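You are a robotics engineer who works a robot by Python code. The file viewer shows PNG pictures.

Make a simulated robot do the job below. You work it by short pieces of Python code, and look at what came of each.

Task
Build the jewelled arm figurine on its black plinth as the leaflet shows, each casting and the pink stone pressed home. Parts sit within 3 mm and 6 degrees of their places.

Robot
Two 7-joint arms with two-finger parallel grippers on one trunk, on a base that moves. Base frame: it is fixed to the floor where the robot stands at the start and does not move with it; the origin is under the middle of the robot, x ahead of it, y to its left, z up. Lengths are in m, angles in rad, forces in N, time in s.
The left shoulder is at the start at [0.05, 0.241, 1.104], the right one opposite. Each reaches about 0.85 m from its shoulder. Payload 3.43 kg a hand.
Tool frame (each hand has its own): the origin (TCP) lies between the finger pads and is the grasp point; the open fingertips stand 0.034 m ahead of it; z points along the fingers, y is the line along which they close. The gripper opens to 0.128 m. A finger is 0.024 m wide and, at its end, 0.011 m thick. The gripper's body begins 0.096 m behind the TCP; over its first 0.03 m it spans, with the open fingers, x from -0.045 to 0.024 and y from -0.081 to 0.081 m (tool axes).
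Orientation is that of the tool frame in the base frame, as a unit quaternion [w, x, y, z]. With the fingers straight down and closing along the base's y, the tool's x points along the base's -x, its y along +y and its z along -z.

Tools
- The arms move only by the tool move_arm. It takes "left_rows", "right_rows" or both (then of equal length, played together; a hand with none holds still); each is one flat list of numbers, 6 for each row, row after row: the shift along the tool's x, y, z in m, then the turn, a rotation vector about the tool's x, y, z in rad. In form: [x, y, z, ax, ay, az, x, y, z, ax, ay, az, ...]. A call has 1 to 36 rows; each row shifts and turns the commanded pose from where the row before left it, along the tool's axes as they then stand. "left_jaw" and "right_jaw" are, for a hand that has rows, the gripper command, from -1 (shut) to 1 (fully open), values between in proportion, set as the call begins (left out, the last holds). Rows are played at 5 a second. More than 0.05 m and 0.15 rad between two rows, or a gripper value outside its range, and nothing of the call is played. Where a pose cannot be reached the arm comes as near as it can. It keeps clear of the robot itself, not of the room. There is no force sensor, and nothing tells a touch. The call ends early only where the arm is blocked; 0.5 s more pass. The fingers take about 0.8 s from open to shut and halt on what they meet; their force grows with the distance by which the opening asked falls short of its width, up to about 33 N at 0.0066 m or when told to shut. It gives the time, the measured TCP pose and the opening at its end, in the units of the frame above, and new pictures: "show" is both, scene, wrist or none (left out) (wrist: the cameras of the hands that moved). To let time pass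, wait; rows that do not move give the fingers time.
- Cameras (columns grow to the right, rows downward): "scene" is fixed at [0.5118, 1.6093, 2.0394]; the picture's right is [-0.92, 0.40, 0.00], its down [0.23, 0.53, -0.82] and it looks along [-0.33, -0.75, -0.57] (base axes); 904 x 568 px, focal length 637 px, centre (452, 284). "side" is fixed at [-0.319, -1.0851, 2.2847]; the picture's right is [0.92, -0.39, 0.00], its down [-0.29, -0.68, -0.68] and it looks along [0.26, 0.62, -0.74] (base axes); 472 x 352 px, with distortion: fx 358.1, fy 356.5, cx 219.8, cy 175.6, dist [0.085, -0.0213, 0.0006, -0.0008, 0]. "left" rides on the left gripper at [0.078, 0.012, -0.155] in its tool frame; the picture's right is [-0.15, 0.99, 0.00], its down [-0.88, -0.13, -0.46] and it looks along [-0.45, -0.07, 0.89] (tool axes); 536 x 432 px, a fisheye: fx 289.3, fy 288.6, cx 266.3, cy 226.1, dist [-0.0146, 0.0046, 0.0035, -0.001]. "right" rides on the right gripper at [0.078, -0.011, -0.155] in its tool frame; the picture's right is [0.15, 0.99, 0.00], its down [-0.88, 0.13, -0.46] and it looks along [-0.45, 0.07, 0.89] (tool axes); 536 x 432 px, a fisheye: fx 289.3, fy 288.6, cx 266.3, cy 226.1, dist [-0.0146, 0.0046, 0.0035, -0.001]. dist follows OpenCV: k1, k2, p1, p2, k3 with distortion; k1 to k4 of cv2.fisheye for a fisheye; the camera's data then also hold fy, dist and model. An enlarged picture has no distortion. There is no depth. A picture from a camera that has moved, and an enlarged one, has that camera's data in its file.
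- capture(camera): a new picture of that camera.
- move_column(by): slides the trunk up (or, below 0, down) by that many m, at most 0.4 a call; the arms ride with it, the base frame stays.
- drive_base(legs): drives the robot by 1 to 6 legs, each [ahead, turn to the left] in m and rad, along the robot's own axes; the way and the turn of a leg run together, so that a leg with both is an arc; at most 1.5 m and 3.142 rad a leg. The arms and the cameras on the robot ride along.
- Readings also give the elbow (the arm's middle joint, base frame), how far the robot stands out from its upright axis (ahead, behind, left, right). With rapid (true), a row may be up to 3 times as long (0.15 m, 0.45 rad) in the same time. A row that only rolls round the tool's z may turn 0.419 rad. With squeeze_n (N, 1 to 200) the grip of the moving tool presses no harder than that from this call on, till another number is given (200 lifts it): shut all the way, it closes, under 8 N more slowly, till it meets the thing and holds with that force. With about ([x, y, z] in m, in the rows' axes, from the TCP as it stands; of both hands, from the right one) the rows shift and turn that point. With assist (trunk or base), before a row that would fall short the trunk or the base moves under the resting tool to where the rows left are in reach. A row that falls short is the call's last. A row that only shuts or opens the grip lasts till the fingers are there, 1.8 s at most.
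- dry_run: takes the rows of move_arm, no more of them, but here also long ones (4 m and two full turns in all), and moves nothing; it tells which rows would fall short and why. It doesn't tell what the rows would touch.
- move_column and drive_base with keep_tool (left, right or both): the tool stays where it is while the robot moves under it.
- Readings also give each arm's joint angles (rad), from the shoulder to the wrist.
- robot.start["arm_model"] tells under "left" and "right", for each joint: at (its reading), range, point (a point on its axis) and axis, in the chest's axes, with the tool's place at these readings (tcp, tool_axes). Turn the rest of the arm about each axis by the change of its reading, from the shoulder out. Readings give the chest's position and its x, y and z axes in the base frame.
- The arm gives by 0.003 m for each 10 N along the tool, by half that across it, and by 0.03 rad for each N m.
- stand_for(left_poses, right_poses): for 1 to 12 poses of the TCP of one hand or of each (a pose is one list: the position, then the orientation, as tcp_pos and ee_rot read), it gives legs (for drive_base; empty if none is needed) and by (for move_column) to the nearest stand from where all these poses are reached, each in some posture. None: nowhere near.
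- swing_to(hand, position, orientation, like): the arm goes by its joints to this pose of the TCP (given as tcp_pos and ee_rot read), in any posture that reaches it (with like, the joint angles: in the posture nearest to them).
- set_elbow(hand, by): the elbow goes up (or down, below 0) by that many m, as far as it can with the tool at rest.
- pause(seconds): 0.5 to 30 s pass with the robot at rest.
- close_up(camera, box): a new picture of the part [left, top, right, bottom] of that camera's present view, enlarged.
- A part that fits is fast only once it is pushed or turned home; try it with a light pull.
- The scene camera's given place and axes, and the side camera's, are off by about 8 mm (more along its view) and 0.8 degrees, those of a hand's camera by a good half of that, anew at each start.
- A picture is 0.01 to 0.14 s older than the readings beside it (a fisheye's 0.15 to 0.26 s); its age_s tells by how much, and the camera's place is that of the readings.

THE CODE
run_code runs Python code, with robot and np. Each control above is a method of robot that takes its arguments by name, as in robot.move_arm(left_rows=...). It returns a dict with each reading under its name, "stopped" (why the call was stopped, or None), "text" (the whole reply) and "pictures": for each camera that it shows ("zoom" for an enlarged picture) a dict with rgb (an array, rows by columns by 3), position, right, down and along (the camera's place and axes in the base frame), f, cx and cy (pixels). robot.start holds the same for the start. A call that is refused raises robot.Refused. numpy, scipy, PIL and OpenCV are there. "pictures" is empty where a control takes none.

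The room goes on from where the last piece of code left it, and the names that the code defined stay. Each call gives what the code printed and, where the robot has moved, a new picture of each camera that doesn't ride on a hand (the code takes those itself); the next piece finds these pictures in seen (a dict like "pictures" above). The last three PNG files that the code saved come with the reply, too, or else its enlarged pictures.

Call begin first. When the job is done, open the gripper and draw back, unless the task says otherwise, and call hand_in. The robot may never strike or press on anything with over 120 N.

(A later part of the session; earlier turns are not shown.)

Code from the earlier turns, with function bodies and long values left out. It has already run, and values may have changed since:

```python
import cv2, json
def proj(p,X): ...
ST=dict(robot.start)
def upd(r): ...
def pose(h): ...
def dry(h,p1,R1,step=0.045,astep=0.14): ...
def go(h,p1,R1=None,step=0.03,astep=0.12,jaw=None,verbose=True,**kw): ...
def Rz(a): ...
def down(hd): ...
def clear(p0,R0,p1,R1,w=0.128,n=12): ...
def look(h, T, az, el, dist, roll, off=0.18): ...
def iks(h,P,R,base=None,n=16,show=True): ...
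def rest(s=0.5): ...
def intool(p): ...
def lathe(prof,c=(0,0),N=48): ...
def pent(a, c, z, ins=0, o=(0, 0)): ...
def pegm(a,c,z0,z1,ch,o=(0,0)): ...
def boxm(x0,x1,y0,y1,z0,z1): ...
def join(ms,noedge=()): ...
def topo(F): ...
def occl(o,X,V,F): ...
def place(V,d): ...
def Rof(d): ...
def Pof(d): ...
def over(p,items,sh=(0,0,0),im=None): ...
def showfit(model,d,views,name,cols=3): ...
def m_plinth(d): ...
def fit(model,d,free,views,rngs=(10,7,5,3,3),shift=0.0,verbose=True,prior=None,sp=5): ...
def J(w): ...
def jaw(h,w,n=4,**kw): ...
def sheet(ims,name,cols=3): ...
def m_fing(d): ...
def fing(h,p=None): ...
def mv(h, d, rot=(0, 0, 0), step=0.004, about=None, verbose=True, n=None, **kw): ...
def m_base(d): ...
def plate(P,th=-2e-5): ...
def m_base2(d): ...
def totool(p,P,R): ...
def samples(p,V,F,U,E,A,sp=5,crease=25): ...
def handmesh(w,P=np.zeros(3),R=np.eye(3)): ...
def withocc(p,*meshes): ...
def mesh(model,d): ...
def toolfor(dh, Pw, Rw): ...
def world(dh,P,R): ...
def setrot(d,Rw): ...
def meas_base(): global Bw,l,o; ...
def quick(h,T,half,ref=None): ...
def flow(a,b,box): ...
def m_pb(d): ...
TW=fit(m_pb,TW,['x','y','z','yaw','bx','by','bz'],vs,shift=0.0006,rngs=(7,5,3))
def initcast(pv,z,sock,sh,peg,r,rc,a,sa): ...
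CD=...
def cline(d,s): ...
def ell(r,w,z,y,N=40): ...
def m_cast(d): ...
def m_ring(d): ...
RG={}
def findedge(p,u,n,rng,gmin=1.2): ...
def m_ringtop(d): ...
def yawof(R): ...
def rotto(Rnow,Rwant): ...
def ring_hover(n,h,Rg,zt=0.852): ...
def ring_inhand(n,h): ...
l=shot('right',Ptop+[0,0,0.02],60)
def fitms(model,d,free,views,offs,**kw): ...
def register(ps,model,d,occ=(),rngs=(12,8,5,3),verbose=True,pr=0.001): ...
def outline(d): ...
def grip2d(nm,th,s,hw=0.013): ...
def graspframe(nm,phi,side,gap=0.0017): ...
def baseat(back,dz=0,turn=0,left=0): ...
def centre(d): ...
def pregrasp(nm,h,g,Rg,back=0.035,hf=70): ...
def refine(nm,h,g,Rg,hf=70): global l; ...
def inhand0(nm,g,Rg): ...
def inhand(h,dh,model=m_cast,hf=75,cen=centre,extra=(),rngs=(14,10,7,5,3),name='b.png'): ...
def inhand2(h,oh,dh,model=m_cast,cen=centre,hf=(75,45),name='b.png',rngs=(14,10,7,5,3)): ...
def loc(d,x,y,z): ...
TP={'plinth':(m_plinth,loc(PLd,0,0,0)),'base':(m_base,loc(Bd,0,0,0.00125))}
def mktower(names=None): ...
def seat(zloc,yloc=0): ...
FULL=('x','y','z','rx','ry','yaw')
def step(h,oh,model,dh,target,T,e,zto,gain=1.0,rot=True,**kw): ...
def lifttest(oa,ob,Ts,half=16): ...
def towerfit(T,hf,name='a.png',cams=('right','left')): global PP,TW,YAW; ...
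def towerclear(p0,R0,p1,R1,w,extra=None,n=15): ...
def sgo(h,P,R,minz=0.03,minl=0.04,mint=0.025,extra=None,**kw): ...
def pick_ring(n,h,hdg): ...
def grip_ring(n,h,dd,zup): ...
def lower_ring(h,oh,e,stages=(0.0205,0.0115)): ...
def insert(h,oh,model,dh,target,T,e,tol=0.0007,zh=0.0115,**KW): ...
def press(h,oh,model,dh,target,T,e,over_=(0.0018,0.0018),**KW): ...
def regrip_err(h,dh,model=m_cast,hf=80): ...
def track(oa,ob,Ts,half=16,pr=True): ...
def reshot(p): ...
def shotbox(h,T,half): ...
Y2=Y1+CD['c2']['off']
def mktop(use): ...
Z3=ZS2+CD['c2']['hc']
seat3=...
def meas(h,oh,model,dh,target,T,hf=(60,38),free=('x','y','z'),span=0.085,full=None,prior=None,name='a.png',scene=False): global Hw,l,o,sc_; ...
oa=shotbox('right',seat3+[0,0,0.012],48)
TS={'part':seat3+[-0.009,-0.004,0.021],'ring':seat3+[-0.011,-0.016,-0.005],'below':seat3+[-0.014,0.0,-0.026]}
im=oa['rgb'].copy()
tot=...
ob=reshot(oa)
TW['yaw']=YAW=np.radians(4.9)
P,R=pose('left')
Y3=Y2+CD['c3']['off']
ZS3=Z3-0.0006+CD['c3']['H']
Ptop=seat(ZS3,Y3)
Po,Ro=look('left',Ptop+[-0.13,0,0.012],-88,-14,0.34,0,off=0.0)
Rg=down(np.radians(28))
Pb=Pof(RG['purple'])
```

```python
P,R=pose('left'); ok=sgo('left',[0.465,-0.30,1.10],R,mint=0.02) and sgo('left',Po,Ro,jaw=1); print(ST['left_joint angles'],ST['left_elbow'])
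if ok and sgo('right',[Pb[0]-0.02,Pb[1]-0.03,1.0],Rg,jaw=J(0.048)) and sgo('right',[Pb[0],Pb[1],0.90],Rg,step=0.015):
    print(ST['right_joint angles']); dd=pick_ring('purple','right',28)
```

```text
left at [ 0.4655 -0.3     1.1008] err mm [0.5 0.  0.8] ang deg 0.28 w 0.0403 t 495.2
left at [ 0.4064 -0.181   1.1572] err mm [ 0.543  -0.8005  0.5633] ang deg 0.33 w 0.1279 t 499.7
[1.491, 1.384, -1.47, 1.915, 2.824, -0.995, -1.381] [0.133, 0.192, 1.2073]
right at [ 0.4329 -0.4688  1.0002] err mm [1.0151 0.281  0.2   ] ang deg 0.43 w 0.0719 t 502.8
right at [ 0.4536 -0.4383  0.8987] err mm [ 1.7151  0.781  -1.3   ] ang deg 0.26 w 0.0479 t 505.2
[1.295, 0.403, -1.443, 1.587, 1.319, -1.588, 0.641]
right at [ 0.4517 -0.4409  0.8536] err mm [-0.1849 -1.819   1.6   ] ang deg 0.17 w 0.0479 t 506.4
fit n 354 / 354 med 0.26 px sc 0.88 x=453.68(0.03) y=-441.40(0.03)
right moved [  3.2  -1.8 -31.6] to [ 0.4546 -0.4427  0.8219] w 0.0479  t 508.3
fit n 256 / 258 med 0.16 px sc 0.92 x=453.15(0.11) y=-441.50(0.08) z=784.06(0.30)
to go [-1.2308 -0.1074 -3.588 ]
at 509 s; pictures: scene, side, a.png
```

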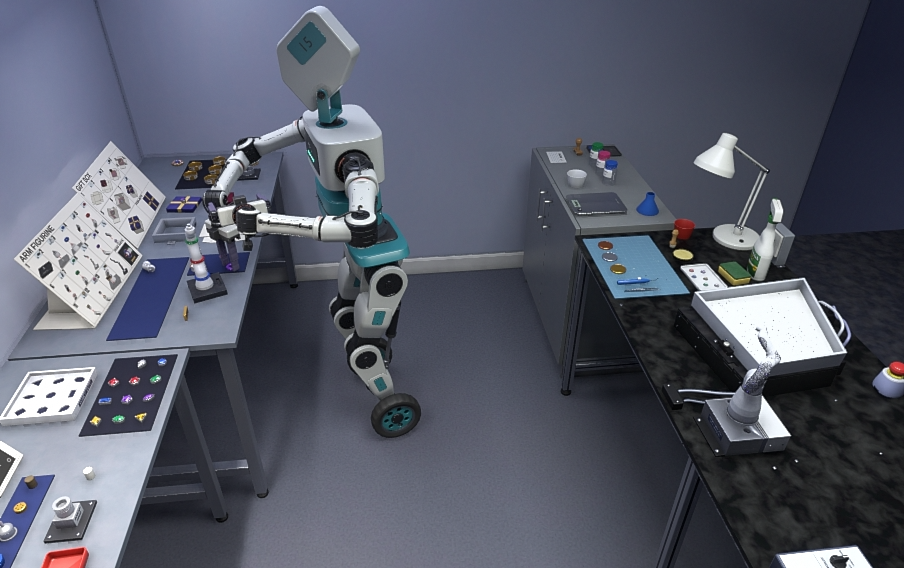

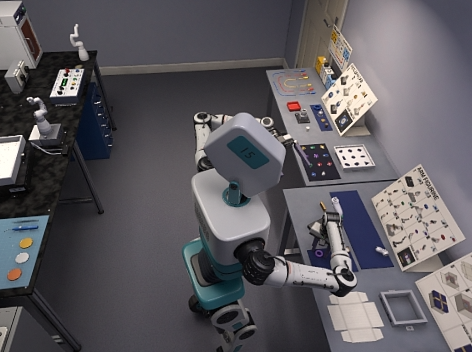

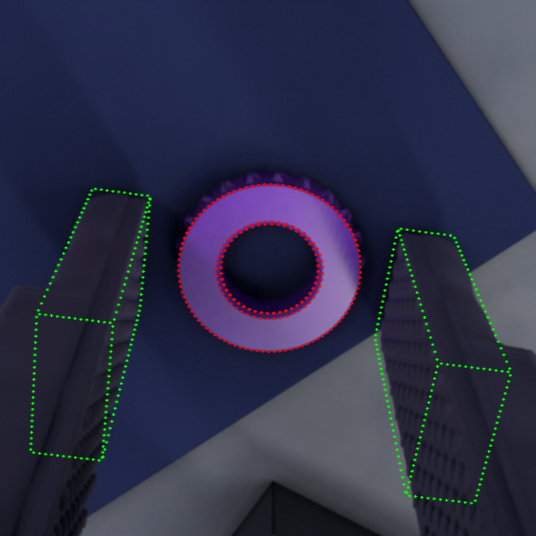

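```python
RH,v=grip_ring('purple','right',dd,1.0)
P,R=pose('right')
if sgo('right',[0.42,-0.46,1.125],R,step=0.02):
    r=upd(robot.drive_base(legs=[[0.13,0]])); print(r['stopped'],ST['robot x, y, heading'])
    P,R=look('left',Ptop+[0,0,0.012],-88,-14,0.34,0,off=0.0); sgo('left',P,R)
    Pt,Rt=toolfor(RH,Ptop+[0,0,0.028],Rz(np.radians(45)))
    if sgo('right',Pt+[0,0,0.03],Rt,step=0.02):
        print(ST['right_joint angles'])
        go('right',Pt,Rt,step=0.008); rest(); T=Ptop+[0,0,0.014]
        e=meas('right','left',m_ringtop,RH,Ptop,T,full=m_ring)
```

```text
right moved [-2.4  1.6 -3.2] to [ 0.4522 -0.4408  0.819 ] w 0.0479  t 509.6
jaw right 0.0344 None 512.4
right moved [-0.1  0.2 20.5] to [ 0.452  -0.4406  0.8394] w 0.0344  t 513.7
right at [ 0.4501 -0.4423  0.9982] err mm [-1.9 -1.7 -1.8] ang deg 0.14 w 0.0344 t 516.0
fit n 434 / 440 med 0.34 px sc 0.71 x=0.18(0.22) y=0.12(0.07) z=34.58(0.40) rx=-0.55(0.42)deg ry=0.21(0.42)deg
right at [ 0.4205 -0.4588  1.1261] err mm [0.5 1.2 1.1] ang deg 0.14 w 0.0344 t 518.3
None [0.1154, -0.3511, -0.038]
left at [ 0.5367 -0.1794  1.1582] err mm [0.843  0.7995 1.5633] ang deg 0.38 w 0.1279 t 520.6
right at [ 0.5546 -0.3394  1.116 ] err mm [ 0.7866  1.2043 -0.7721] ang deg 0.37 w 0.0344 t 522.5
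[1.834, 0.117, -1.45, 1.415, 1.817, -1.744, 0.515]
right at [ 0.5527 -0.3401  1.0864] err mm [-1.1134  0.5043 -0.3721] ang deg 0.18 w 0.0344 t 523.8
  reg right [-0.58  0.33 -0.63] sc 0.52
  reg left [-0.16 -0.33 -0.37] sc 0.64
fit n 482 / 488 med 0.49 px sc 0.68 x=552.26(0.03) y=-340.58(0.03) z=1052.46(0.05)
offset mm [-1.2  -0.26 28.26] tilt [-0.05 -0.01] yaw err 40.01 tcp [ 0.5519 -0.3406  1.0867]
at 524 s; pictures: scene, side, a.png
```

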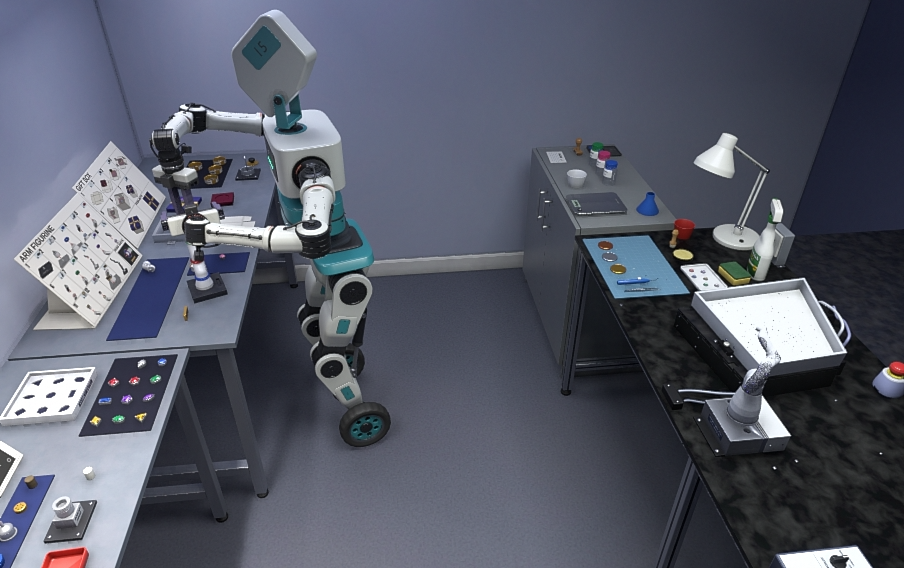

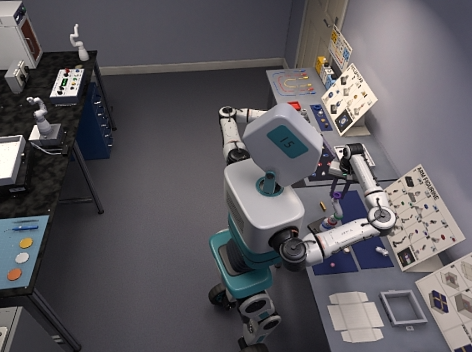

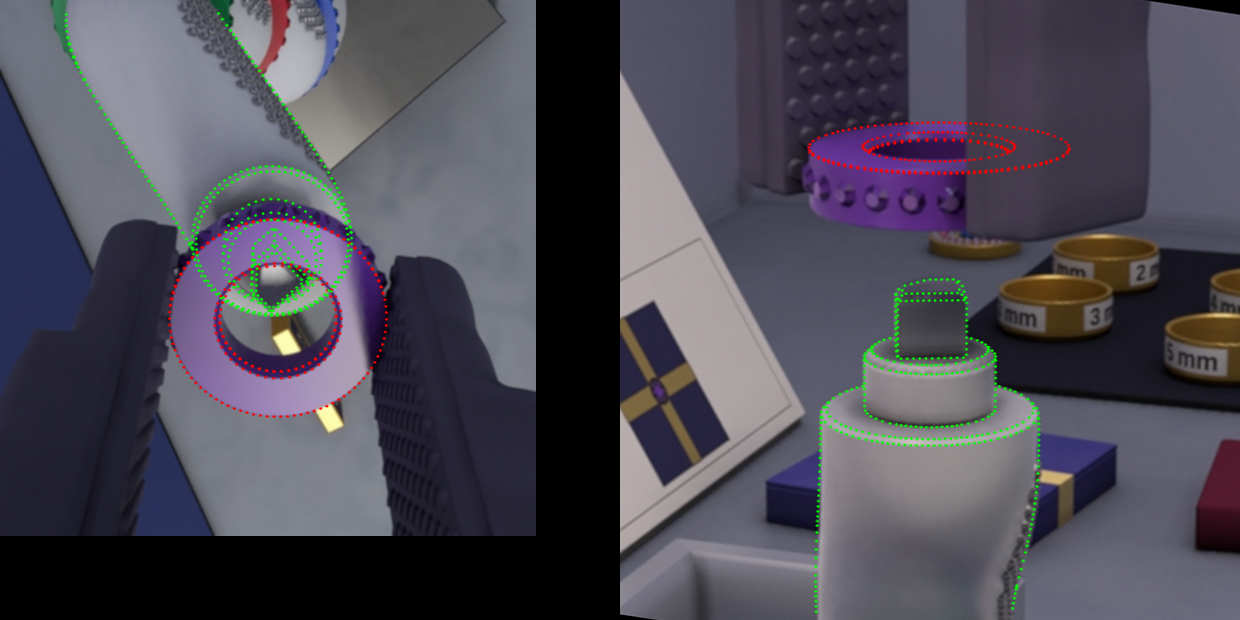

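```python
e=lower_ring('right','left',e)
```

```text
right moved [ 0.5 -0.5 -7.1] to [ 0.5535 -0.3407  1.0792] w 0.0344  t 525.5
  reg right [-0.23  0.94 -0.66] sc 0.52
  reg left [-0.14 -0.55 -0.48] sc 0.68
fit n 477 / 484 med 0.42 px sc 0.69 x=553.71(0.03) y=-341.19(0.03) z=1045.45(0.05)
offset mm [ 0.26 -0.87 21.25] tilt [-0.07  0.02] yaw err 40.01 tcp [ 0.5538 -0.3406  1.0796]
right moved [ 0.2 -0.1 -7.9] to [ 0.5536 -0.3408  1.0714] w 0.0344  t 527.8
  reg right [ 0.43  0.37 -0.66] sc 0.49
  reg left [-0.07 -0.7  -0.44] sc 0.61
fit n 488 / 496 med 0.45 px sc 0.72 x=553.40(0.03) y=-340.65(0.03) z=1036.72(0.05)
offset mm [-0.06 -0.33 12.52] tilt [-0.06  0.02] yaw err 39.97 tcp [ 0.554  -0.3408  1.0713]
right moved [ -0.2   0.4 -10.4] to [ 0.5534 -0.3404  1.061 ] w 0.0344  t 529.8
  reg right [-0.1  -0.34 -1.81] sc 0.45
  reg left [-0.34 -0.02 -0.21] sc 0.59
fit n 475 / 477 med 0.45 px sc 0.70 x=553.37(0.03) y=-340.04(0.03) z=1028.03(0.05)
offset mm [-0.08  0.28  3.84] tilt [-0.02  0.06] yaw err 40.01 tcp [ 0.5534 -0.341   1.0617]
right moved [ 0.5 -0.3 -2.1] to [ 0.5539 -0.3407  1.059 ] w 0.0344  t 531.4
  reg right [-0.17 -0.21 -0.75] sc 0.50
  reg left [ 0.1  -0.54 -0.46] sc 0.66
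fit n 472 / 476 med 0.54 px sc 0.66 x=553.62(0.03) y=-340.11(0.03) z=1025.11(0.05)
offset mm [0.16 0.21 0.91] tilt [-0.01  0.02] yaw err 39.99 tcp [ 0.5537 -0.3407  1.0592]
at 532 s; pictures: scene, side, a.png
```

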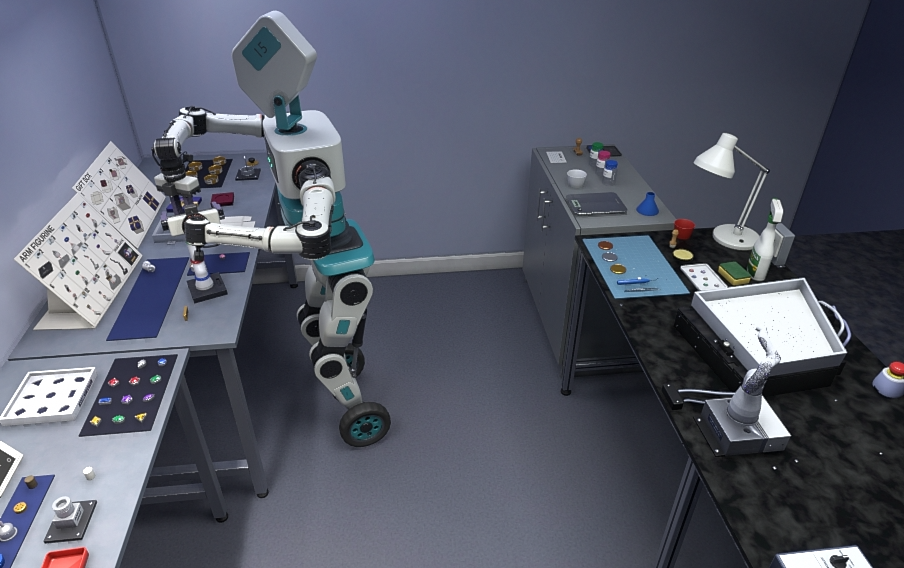

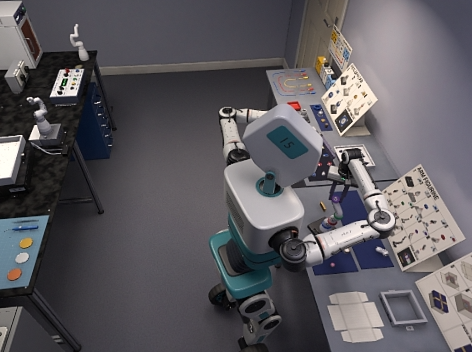

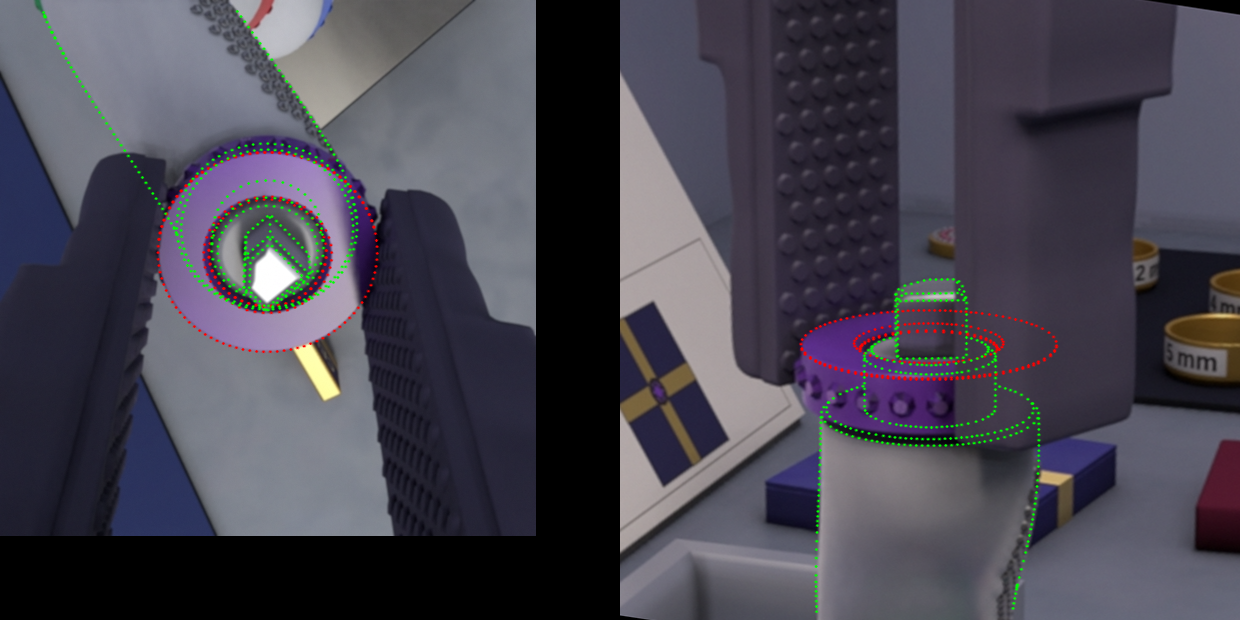

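```python
mv('right',[0,0,-0.001],step=0.001); jaw('right',0.052,n=5); mv('right',[0,0,0.02],step=0.005); mv('right',[0,0,0.045],step=0.014); rest()
TP['purple']=(m_ring,loc(RG['purple'],0,Y3,ZS3-0.0001)); TP['purple'][1]['h']=0.0082; TOWER=mktower(); TOP=mktop(['c3','purple'])
vs=towerfit(seat(0.19,Y3/2),(65,60))
Z4=ZS3+CD['c3']['hc']; seat4=seat(Z4,Y3); print(seat4)
for phi,side in((0,1),(12,1),(0,-1)):
    g,Rg,W,ext=graspframe('c4',phi,side); d=CD['c4']
    Pk,Rk=Pof(d)+Rof(d)@g,Rof(d)@Rg; Pp,Rp=seat4+Rz(YAW)@g,Rz(YAW)@Rg
    print(phi,side,W,ext,'pick',Pk,Rk[:,2],Rk[:,0],'clear',clear(Pk,Rk,Pk,Rk,0.04),towerclear(Pk-Rk[:,2]*0.11,Rk,Pk,Rk,0.04))
    iks('right',Pk,Rk,baseat(-0.04,0.0),n=10)
    print('  place',Pp,Rp[:,2],Rp[:,0]); iks('right',Pp,Rp,baseat(0.15,0.1),n=10)
print(ST['right_joint angles'])
```

```text
right moved [-0.6  0.7 -0.1] to [ 0.5531 -0.34    1.0589] w 0.0344  t 532.3
jaw right 0.0523 None 533.9
right moved [-0.3 -2.  17.6] to [ 0.5528 -0.342   1.0764] w 0.0523  t 535.9
right moved [ 1.4  3.2 44.8] to [ 0.5542 -0.3388  1.1212] w 0.0523  t 537.1
fit n 1517 / 1544 med 0.63 px sc 0.66 x=553.65(0.42) y=-342.12(0.49) z=799.56(0.18) yaw=5.00(0.08)deg
  shifts [[0.03, 1.01, -1.88], [-0.03, -1.01, -0.26]]
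[ 0.5535 -0.3402  1.0326]
0 1 0.02487779544424443 0.011276404404963171 pick [ 0.7199 -0.5406  0.82  ] [ 0.0003 -0.0015 -1.    ] [-0.5414  0.8407 -0.0014] clear (np.float64(0.003), np.float64(0.054)) 0.104
    [ 1.5   0.44 -1.6   1.18 -1.61  1.49 -1.43] m 0.52 elbow [ 0.48 -0.72  1.08]
  place [ 0.5297 -0.3288  1.0593] [0.9962 0.0871 0.    ] [-0.0616  0.7044  0.7071]
    [ 1.11  0.23 -1.59  1.84 -0.46 -1.49 -2.36] m 0.52 elbow [ 0.28 -0.65  1.07]
    [ 0.45  0.01 -0.93  1.84  2.32  1.05  0.19] m 0.41 elbow [ 0.15 -0.58  0.93]
    [ 0.09 -0.38 -0.57  1.84 -0.91 -0.62  2.86] m 0.02 elbow [ 0.05 -0.46  0.92]
    [ 1.96 -0.2  -2.44  1.84 -2.84  1.58  1.76] m 0.02 elbow [ 0.29 -0.52  1.3 ]
12 1 0.02487779544424443 0.00897764724726842 pick [ 0.7171 -0.5363  0.8217] [ 0.1128 -0.1762 -0.9779] [-0.5296  0.8221 -0.2093] clear (np.float64(0.003), np.float64(0.056)) 0.066
    [ 1.56  0.4  -1.71  1.32 -1.75  1.49 -1.24] m 0.52 elbow [ 0.49 -0.71  1.1 ]
  place [ 0.5276 -0.3253  1.063 ] [ 0.9872 -0.0612 -0.147 ] [0.1469 0.7071 0.6917]
    [ 1.25  0.1  -1.61  1.79 -0.18 -1.71 -2.35] m 0.29 elbow [ 0.3  -0.61  1.1 ]
    [ 1.94 -0.16 -2.24  1.79 -2.63  1.58  1.55] m 0.23 elbow [ 0.3  -0.53  1.3 ]
    [ 0.47 -0.17 -0.89  1.79  2.3   1.28  0.05] m 0.23 elbow [ 0.16 -0.53  0.94]
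    [ 0.24 -0.38 -0.69  1.79 -1.   -1.03  2.98] m 0.02 elbow [ 0.09 -0.46  0.93]
0 -1 0.02487779544424443 0.011276404404963171 pick [ 0.7199 -0.5406  0.82  ] [ 0.0003 -0.0015 -1.    ] [ 0.5414 -0.8407  0.0014] clear (np.float64(0.003), np.float64(0.054)) 0.157
    [ 1.59  0.43 -1.77  1.19 -1.49  1.4   1.71] m 0.60 elbow [ 0.48 -0.72  1.1 ]
    [ 1.4   0.43 -1.42  1.18  1.4  -1.58 -1.44] m 0.43 elbow [ 0.48 -0.72  1.06]
  place [ 0.5297 -0.3288  1.0593] [0.9962 0.0871 0.    ] [ 0.0616 -0.7044 -0.7071]
    [ 0.54  0.07 -1.02  1.84 -0.79 -1.13  0.27] m 0.47 elbow [ 0.17 -0.6   0.94]
    [ 0.87  0.2  -1.34  1.84  2.53  1.36 -2.57] m 0.33 elbow [ 0.24 -0.64  1.01]
    [ 1.96 -0.2  -2.44  1.84 -2.84  1.58 -1.38] m 0.02 elbow [ 0.29 -0.52  1.3 ]
[1.847, 0.112, -1.44, 1.398, 1.826, -1.766, 0.51]
at 538 s; pictures: scene, side, a.png
```

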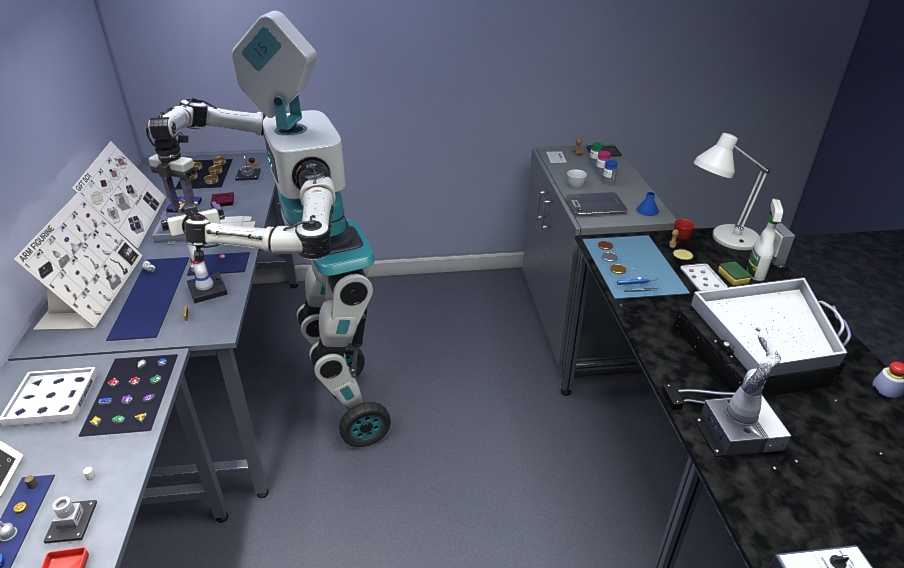

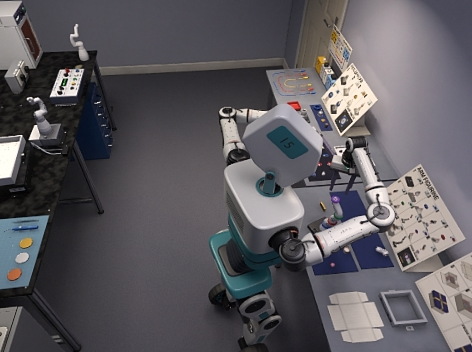

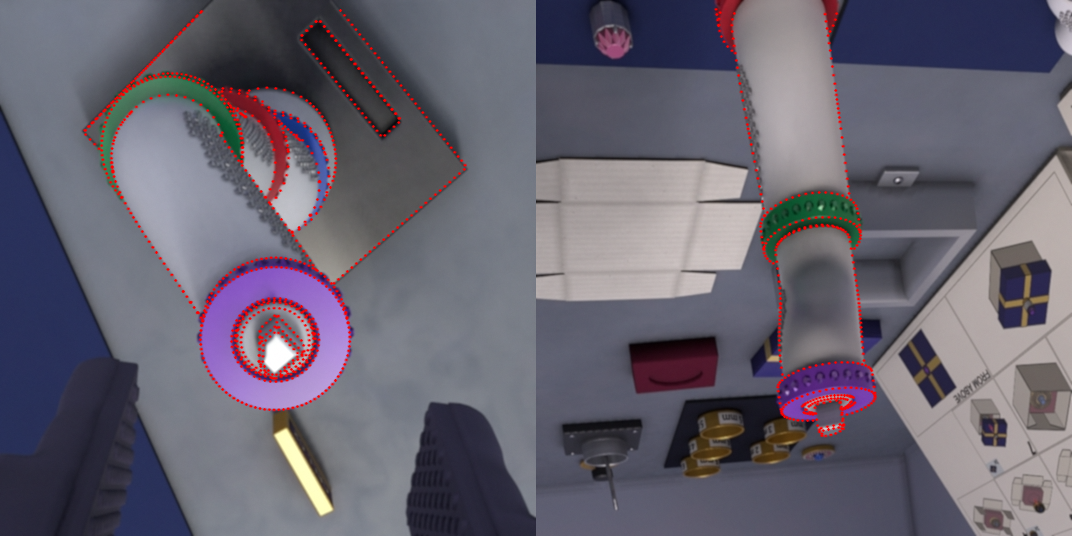

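```python
g,Rg,W,ext=graspframe('c4',0,-1); d=CD['c4']; Pk,Rk=Pof(d)+Rof(d)@g,Rof(d)@Rg
P,R=pose('right'); ok=sgo('right',[0.57,-0.54,1.12],R,mint=0.02) and sgo('right',[0.60,-0.56,1.02],Rk,jaw=J(W+0.016))
if ok:
    r=upd(robot.move_column(by=-0.05)); r=upd(robot.drive_base(legs=[[0.04,0]])); print(r['stopped'],ST['robot x, y, heading']); rest()
    if sgo('right',Pk-Rk[:,2]*0.10,Rk):
        print(ST['right_joint angles'],ST['right_elbow'])
        Pk,Rk=pregrasp('c4','right',g,Rg,hf=58)
```

```text
right at [ 0.5689 -0.541   1.1227] err mm [-1.1 -1.   2.7] ang deg 0.19 w 0.0523 t 539.5
right at [ 0.6009 -0.5602  1.0187] err mm [ 0.9 -0.2 -1.3] ang deg 0.64 w 0.0412 t 542.2
None [0.1589, -0.3497, -0.036]
right at [ 0.7219 -0.542   0.9195] err mm [ 2.0126 -1.5024 -0.4999] ang deg 0.20 w 0.0412 t 546.3
[1.553, 0.45, -1.559, 1.201, 1.552, -1.573, -1.431] [0.4829, -0.7241, 1.1547]
right at [ 0.7193 -0.5379  0.857 ] err mm [-0.6058  2.6922  2.0001] ang deg 0.24 w 0.0412 t 547.9
fit n 340 / 348 med 0.45 px sc 0.64 x=727.25(0.08) y=-568.64(0.07) z=797.93(0.25) rx=-1.14(0.11)deg
to go [  0.   -1.1 -36.9] in tool [ 0.7  0.6 36.9] rot [0.17 0.14 0.08]
at 548 s; pictures: scene, side, a.png
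```

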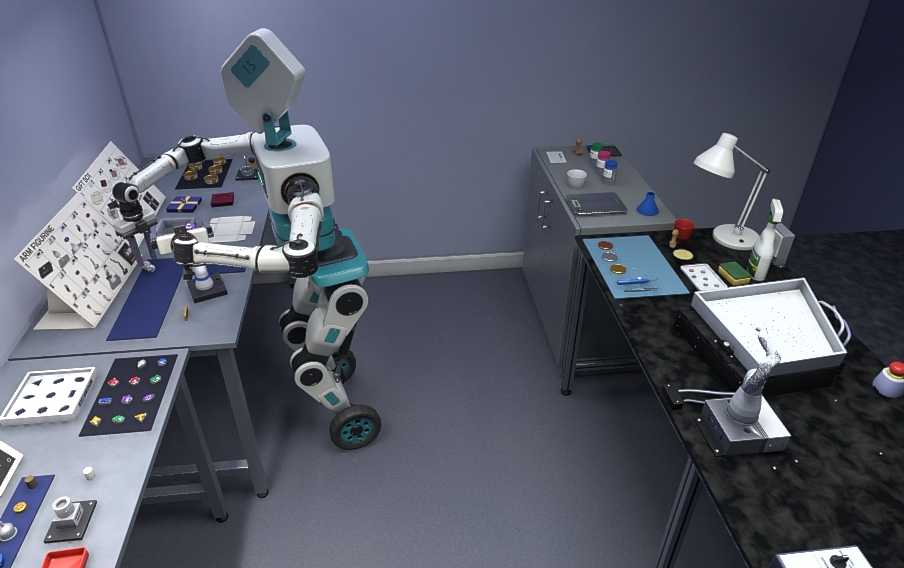

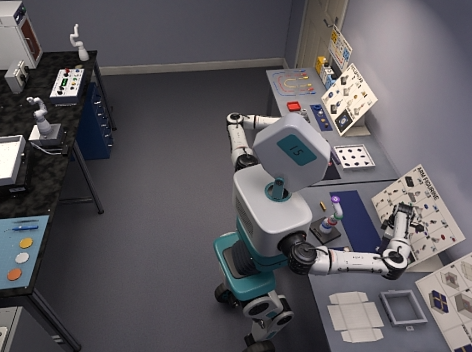

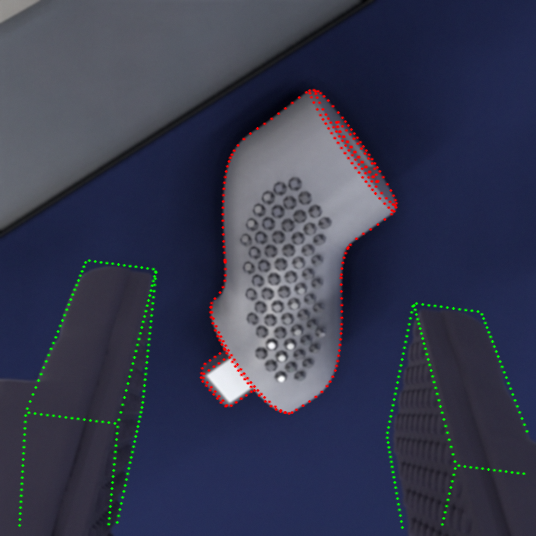

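```python
mv('right',Pk-l['P']-Rk[:,2]*0.003,rot=rotto(l['R'],Rk),step=0.006); rest()
Pk,Rk=refine('c4','right',g,Rg,62)
dd=Pk-l['P']
if np.linalg.norm(dd)<0.007:
    mv('right',dd+[0,0,0.0002],step=0.002); rest()
    jaw('right',0.0,n=8,squeeze_n=7); jaw('right',0.0,n=4,squeeze_n=200); rest()
    DH,v=inhand('right',inhand0('c4',g,Rg),hf=62); print(Pof(DH)-Pof(inhand0('c4',g,Rg)))
    mv('right',[0,0,0.02],step=0.004); mv('right',[-0.08,-0.02,0.22],step=0.02); rest()
    DH,v=inhand('right',DH,hf=62)
```

```text
right moved [ -1.7  -1.8 -35.4] to [ 0.7177 -0.5397  0.8219] w 0.0412  t 550.0
fit n 369 / 371 med 0.36 px sc 0.68 x=726.21(0.07) y=-569.56(0.06) z=797.25(0.20) rx=-1.29(0.10)deg
to go [ 0.9  0.2 -2.2] in tool [ 0.4 -0.9  2.2] rot [-0.2   0.04  0.18]
right moved [ 3.6  1.2 -1.4] to [ 0.7213 -0.5389  0.8207] w 0.0412  t 551.1
jaw right 0.0235 None 554.8
jaw right 0.0225 None 555.7
fit n 305 / 338 med 0.46 px sc 0.60 x=28.92(0.16) y=9.47(0.07) z=22.38(0.54) rx=0.53(0.13)deg ry=-1.88(0.21)deg yaw=-1.24(1.00)deg
[ 0.0006  0.     -0.0003]
right moved [-1.6 -2.2 18. ] to [ 0.7197 -0.5412  0.8387] w 0.0225  t 557.7
right moved [-78.9 -19.2 221.1] to [ 0.6408 -0.5604  1.0598] w 0.0224  t 560.6
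fit n 291 / 336 med 0.44 px sc 0.53 x=28.62(0.17) y=9.73(0.07) z=22.77(0.56) rx=0.83(0.14)deg ry=-1.73(0.24)deg yaw=-0.85(1.03)deg
at 561 s; pictures: scene, side, a.png, b.png
```

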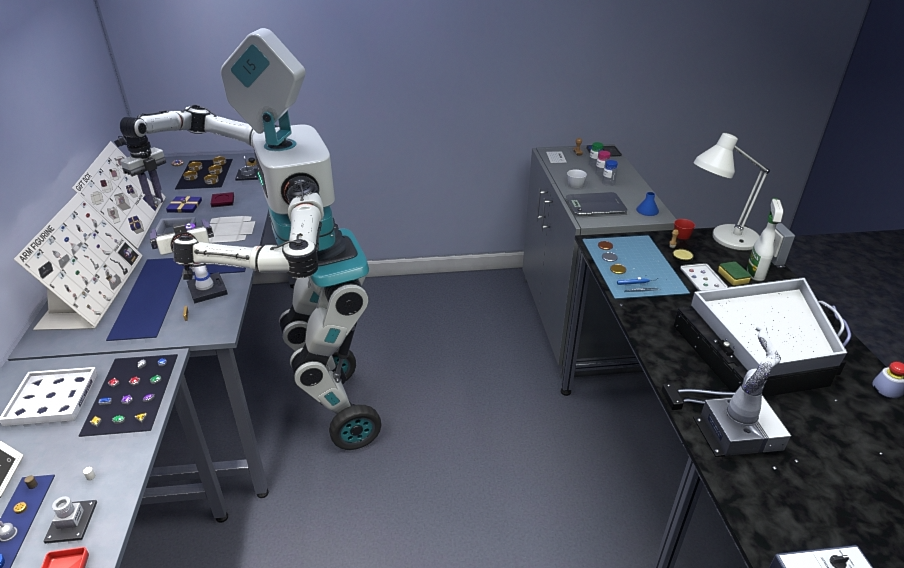

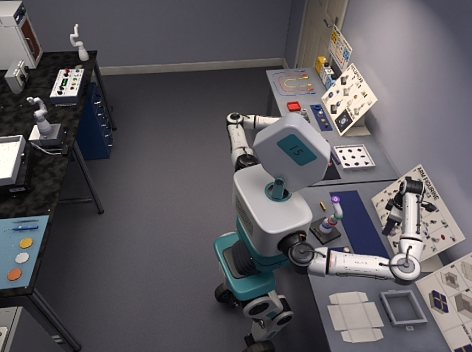

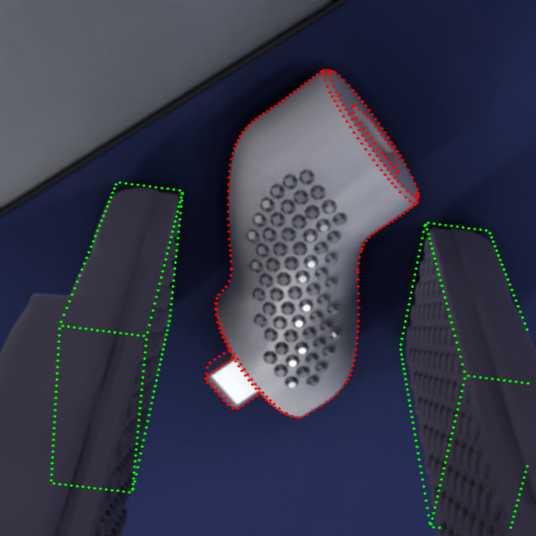

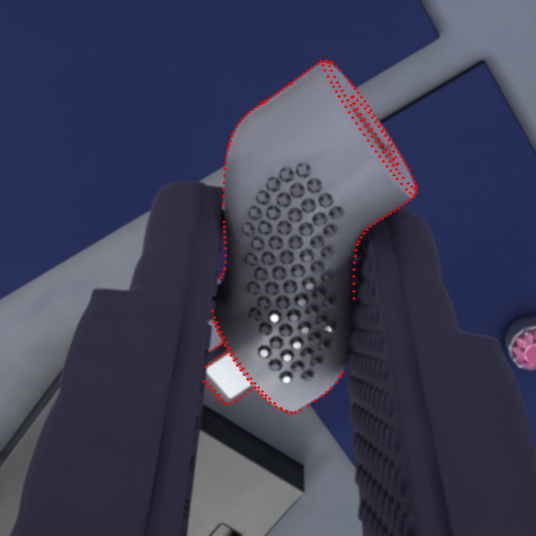

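```python
r=upd(robot.move_column(by=0.05)); r=upd(robot.drive_base(legs=[[-0.19,0]])); print(r['stopped'],ST['robot x, y, heading']); rest()
P,R=look('left',seat4+[0,0,0.02],-85,-8,0.33,0,off=0.0); print(P); ok=sgo('left',P,R); print(ST['left_joint angles'])
Pp,Rp=toolfor(DH,seat4+[0,0,0.075],Rz(YAW)); ex_=mesh(m_cast,DH)[0][::5]
Pm=np.array([0.52,-0.50,1.14]); print(dry('right',Pm,Rp),towerclear(*pose('right'),Pm,Rp,0.025,ex_),towerclear(Pm,Rp,Pp,Rp,0.025,ex_))
if ok and sgo('right',Pm,Rp,step=0.02,astep=0.1,extra=ex_) and sgo('right',Pp,Rp,step=0.02,extra=ex_):
    rest(); print(ST['right_joint angles'],ST['right_elbow'])
    DH,vs=inhand2('right','left',DH,hf=(62,42))
```

```text
None [-0.0369, -0.3455, -0.042]
[ 0.5274 -0.1794  1.1542]
left at [ 0.5275 -0.1817  1.1558] err mm [ 0.1314 -2.3059  1.5697] ang deg 0.53 w 0.1279 t 566.2
[1.213, 0.937, -1.047, 1.295, 2.656, -1.203, -1.339]
every row is in reach 0.148 0.066
right at [ 0.5226 -0.5023  1.1399] err mm [ 2.6 -2.3 -0.1] ang deg 0.30 w 0.0224 t 571.1
right at [ 0.5309 -0.3294  1.1346] err mm [ 0.6534 -0.6672 -0.6347] ang deg 0.28 w 0.0222 t 573.3
[1.166, 0.222, -1.405, 1.925, -0.309, -1.499, 0.571] [0.2829, -0.6472, 1.0902]
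fit n 484 / 496 med 0.54 px sc 0.59 x=28.04(0.53) y=9.42(0.55) z=22.34(0.59) rx=0.73(0.11)deg ry=0.08(0.20)deg yaw=-1.42(0.78)deg
  shifts [[0.15, 0.43, 0.98], [-0.19, -0.45, -1.0]]
at 574 s; pictures: scene, side, b.png
```

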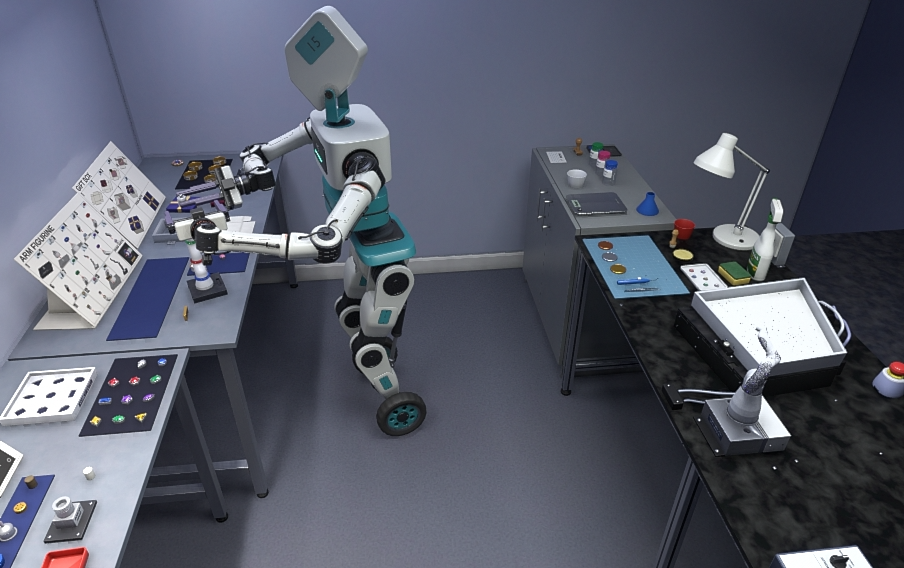

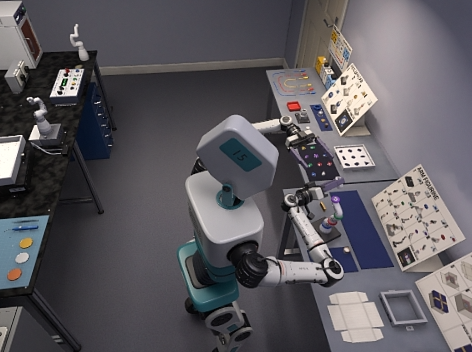

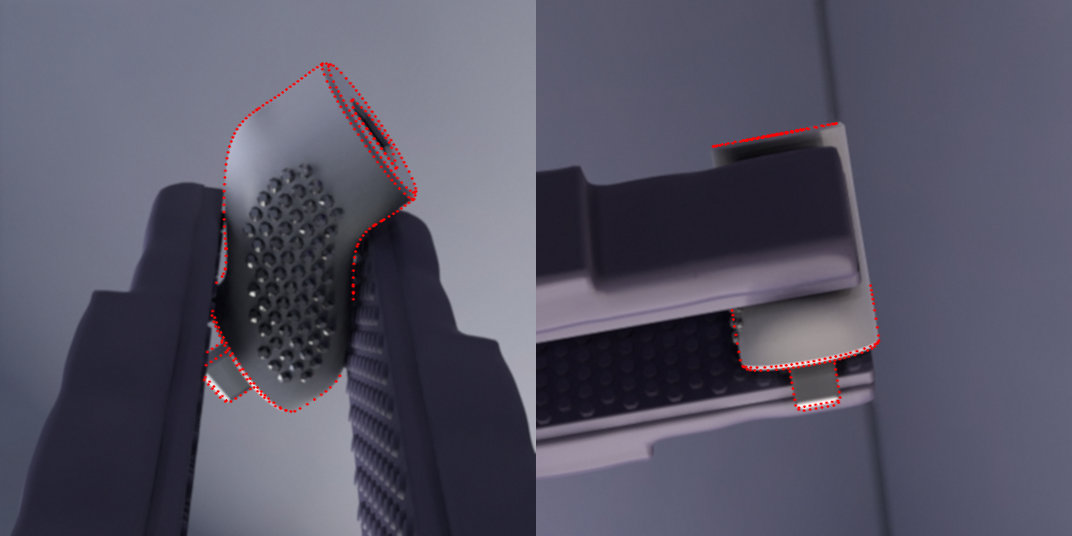

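```python
P,R=look('left',seat4+[0,0,0.012],-90,-3,0.33,0,off=0.0); sgo('left',P,R)
Pp,Rp=toolfor(DH,seat4+[0,0,0.018],Rz(YAW))
go('right',Pp+[0,0,0.012],Rp,step=0.012); go('right',Pp,Rp,step=0.004); rest()
T=seat4+[0,0,0.016]; KW=dict(hf=(72,45),free=FULL,span=0.1,prior=dict(rx=0.03,ry=0.03,yaw=0.03)); e=meas('right','left',m_cast,DH,seat4,T,**KW); print(ST['right_elbow'],ST['right_joint angles'])
```

```text
left at [ 0.5416 -0.1677  1.1303] err mm [ 0.1193  1.7935 -1.386 ] ang deg 0.39 w 0.1279 t 574.6
right at [ 0.5276 -0.3268  1.0895] err mm [-1.4706  2.6622  0.2797] ang deg 0.19 w 0.0226 t 575.9
right at [ 0.5306 -0.3311  1.0787] err mm [ 1.5294 -1.6378  1.4797] ang deg 0.24 w 0.0226 t 577.1
  reg right [ 1.07  0.04 -0.64] sc 0.74
  reg left [-0.67 -1.32 -0.87] sc 0.57
fit n 392 / 400 med 0.51 px sc 0.64 x=554.88(0.12) y=-341.04(0.08) z=1051.93(0.04) rx=0.10(0.13)deg ry=-0.00(0.23)deg yaw=6.02(0.50)deg
offset mm [ 1.4  -0.87 19.3 ] tilt [ 0.1 -0. ] yaw err 1.02 tcp [ 0.53   -0.3308  1.0778]
[0.2702, -0.6536, 1.0609] [1.072, 0.25, -1.506, 1.866, -0.471, -1.431, 0.696]
at 578 s; pictures: scene, side, a.png
```

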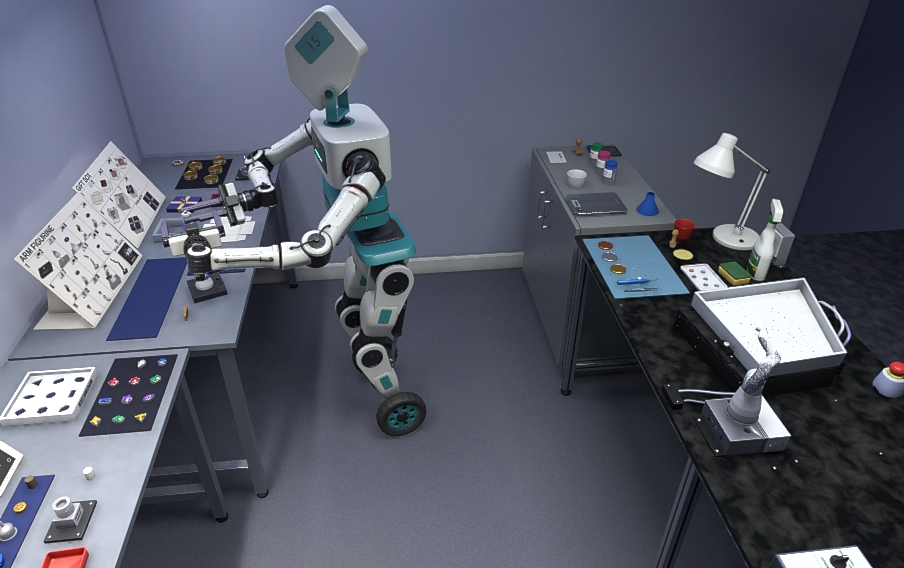

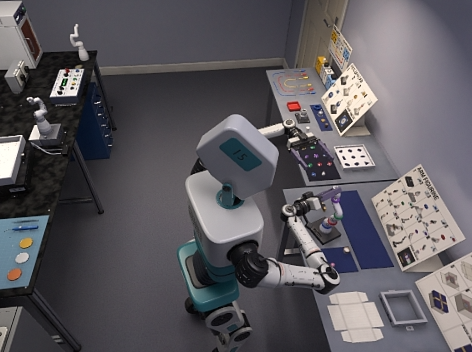

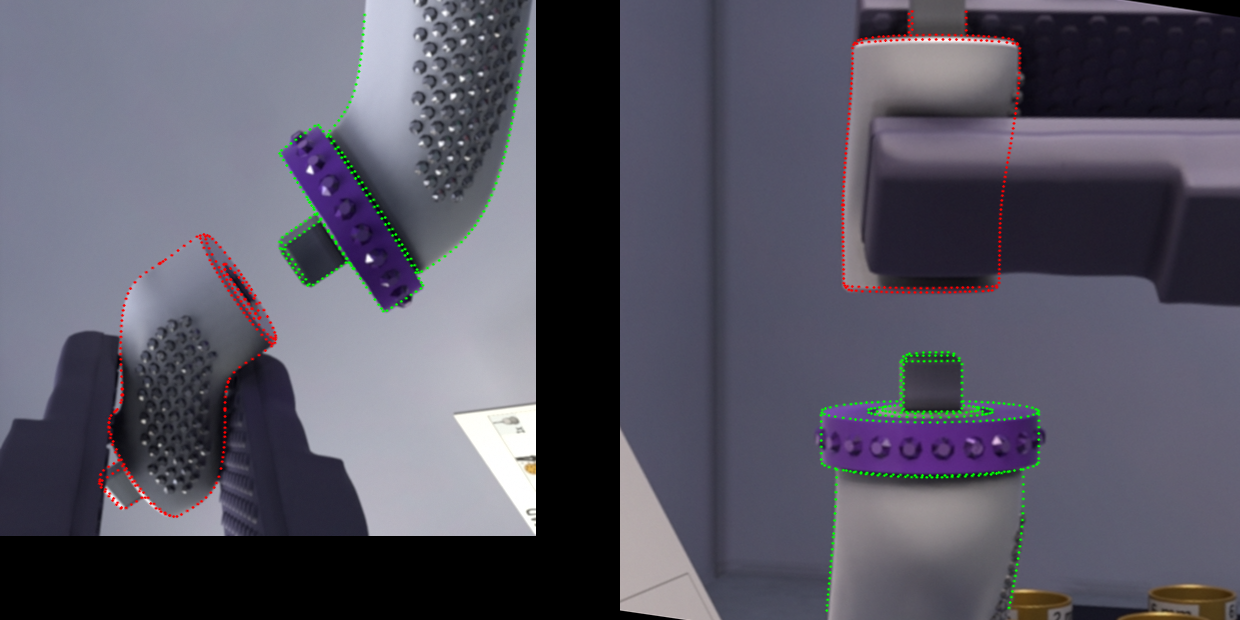

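```python
e=insert('right','left',m_cast,DH,seat4,T,e,tol=0.0006,**KW)
```

```text
right moved [-0.8  2.  -8.5] to [ 0.5297 -0.3289  1.0701] w 0.0222  t 578.7
  reg right [ 1.94 -0.16 -1.4 ] sc 0.74
  reg left [-0.66 -1.19 -0.79] sc 0.59
fit n 355 / 403 med 1.11 px sc 0.41 x=553.61(0.13) y=-338.91(0.10) z=1043.46(0.06) rx=2.30(0.18)deg ry=0.29(0.29)deg yaw=5.35(0.55)deg
offset mm [ 0.13  1.26 10.82] tilt [2.3  0.29] yaw err 0.36 tcp [ 0.5298 -0.3286  1.0696]
right moved [-1.4 -0.1  1.4] to [ 0.5284 -0.3292  1.0716] w 0.0222  t 579.7
  reg right [ 0.69  1.07 -1.16] sc 0.76
  reg left [-0.66 -1.4  -0.8 ] sc 0.57
fit n 391 / 399 med 0.62 px sc 0.60 x=553.17(0.13) y=-340.59(0.09) z=1045.58(0.04) rx=0.24(0.14)deg ry=0.00(0.23)deg yaw=4.93(0.50)deg
offset mm [-0.31 -0.41 12.95] tilt [0.24 0.  ] yaw err -0.06 tcp [ 0.528 -0.329  1.071]
right moved [ 0.4 -0.1 -8.6] to [ 0.5288 -0.3294  1.0631] w 0.0222  t 581.4
  reg right [ 0.98  1.01 -0.41] sc 0.76
  reg left [-0.49 -1.06 -0.93] sc 0.60
fit n 372 / 388 med 0.76 px sc 0.57 x=553.71(0.13) y=-340.42(0.09) z=1036.29(0.05) rx=0.14(0.14)deg ry=-0.02(0.27)deg yaw=4.82(0.54)deg
offset mm [ 0.23 -0.25  3.65] tilt [ 0.14 -0.02] yaw err -0.18 tcp [ 0.5282 -0.3291  1.0624]
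at 582 s; pictures: scene, side, a.png
```

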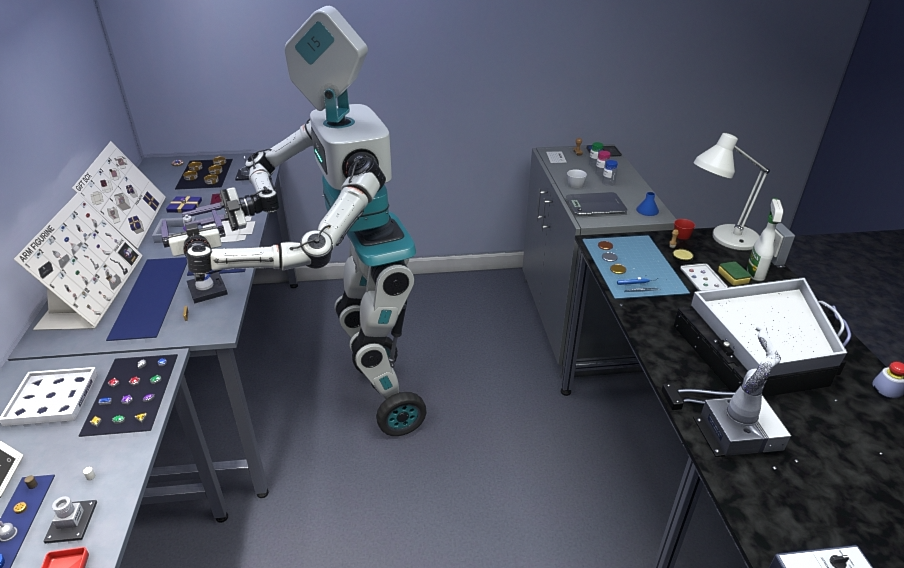

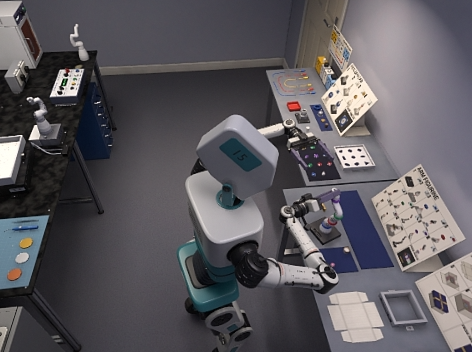

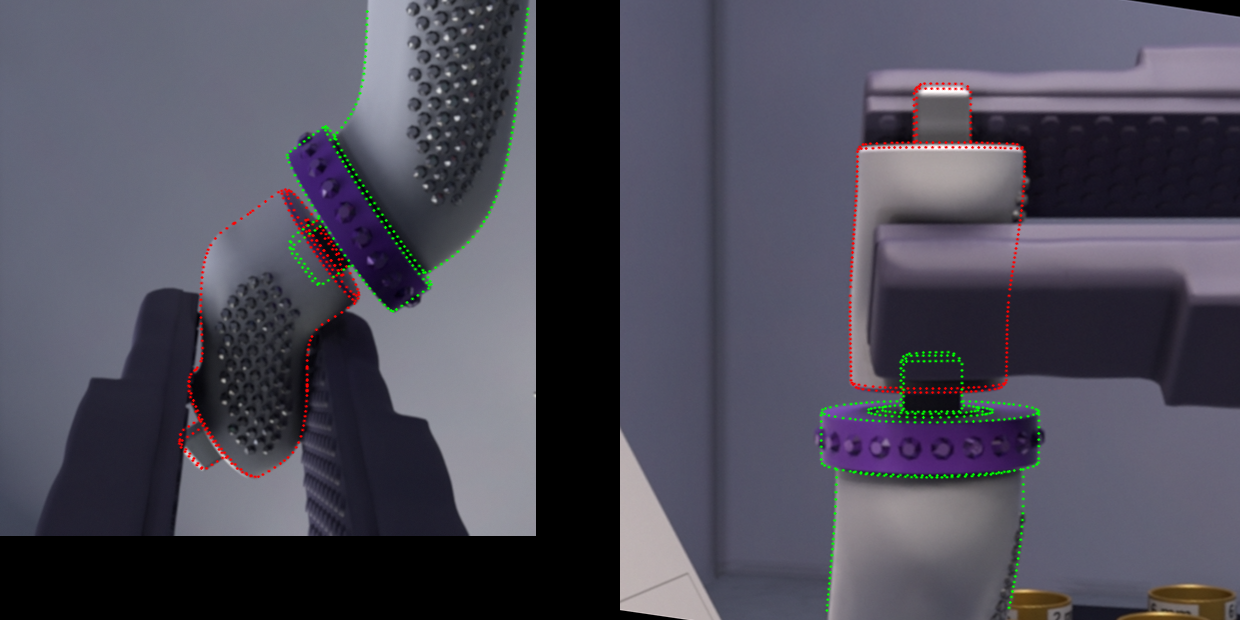

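```python
ofree=shotbox('left',seat4+[0,0,-0.02],55)
e,ov=press('right','left',m_cast,DH,seat4,T,e,over_=(0.0015,0.0015,0.0007),**KW)
```

```text
right moved [ 0.4  0.2 -4.3] to [ 0.5292 -0.3292  1.0587] w 0.0222  t 583.2
  reg right [ 1.84  0.35 -0.97] sc 0.75
  reg left [-0.31  0.39 -0.01] sc 0.58
fit n 293 / 299 med 0.65 px sc 0.58 x=553.63(0.13) y=-340.17(0.09) z=1032.83(0.07) rx=-0.17(0.14)deg ry=-0.08(0.33)deg yaw=4.60(0.61)deg
offset mm [0.15 0.   0.19] tilt [-0.17 -0.08] yaw err -0.40 tcp [ 0.5296 -0.3291  1.0584]
right moved [ 0.4 -0.1  0.2] to [ 0.5295 -0.3294  1.0589] w 0.0222  t 584.1
  reg right [ 1.89 -0.26 -0.64] sc 0.75
  reg left [-1.06 -0.15 -0.39] sc 0.57
fit n 307 / 310 med 0.71 px sc 0.58 x=553.65(0.13) y=-340.03(0.09) z=1032.90(0.07) rx=-0.24(0.14)deg ry=-0.43(0.32)deg yaw=4.60(0.60)deg
offset mm [0.17 0.14 0.27] tilt [-0.24 -0.43] yaw err -0.40 tcp [ 0.5293 -0.3297  1.0586]
right moved [ 0.   0.1 -0.1] to [ 0.5294 -0.3292  1.0588] w 0.0222  t 585.1
  reg right [ 1.85 -0.33 -0.63] sc 0.74
  reg left [-1.14 -0.82 -0.6 ] sc 0.57
fit n 305 / 308 med 0.79 px sc 0.58 x=553.62(0.13) y=-339.93(0.09) z=1032.94(0.07) rx=-0.21(0.15)deg ry=-0.63(0.32)deg yaw=4.44(0.61)deg
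offset mm [0.14 0.24 0.31] tilt [-0.21 -0.63] yaw err -0.56 tcp [ 0.5292 -0.3296  1.0585]
right moved [0. 0. 0.] to [ 0.5293 -0.3292  1.0588] w 0.0222  t 585.9
  reg right [ 1.86 -0.32 -0.66] sc 0.74
  reg left [-1.1  -0.1  -0.44] sc 0.58
fit n 302 / 309 med 0.72 px sc 0.58 x=553.63(0.13) y=-339.94(0.09) z=1032.94(0.07) rx=-0.24(0.15)deg ry=-0.59(0.32)deg yaw=4.44(0.60)deg
offset mm [0.15 0.23 0.3 ] tilt [-0.24 -0.59] yaw err -0.55 tcp [ 0.5292 -0.3296  1.0584]
overtravel mm 4.3
at 586 s; pictures: scene, side, a.png
```

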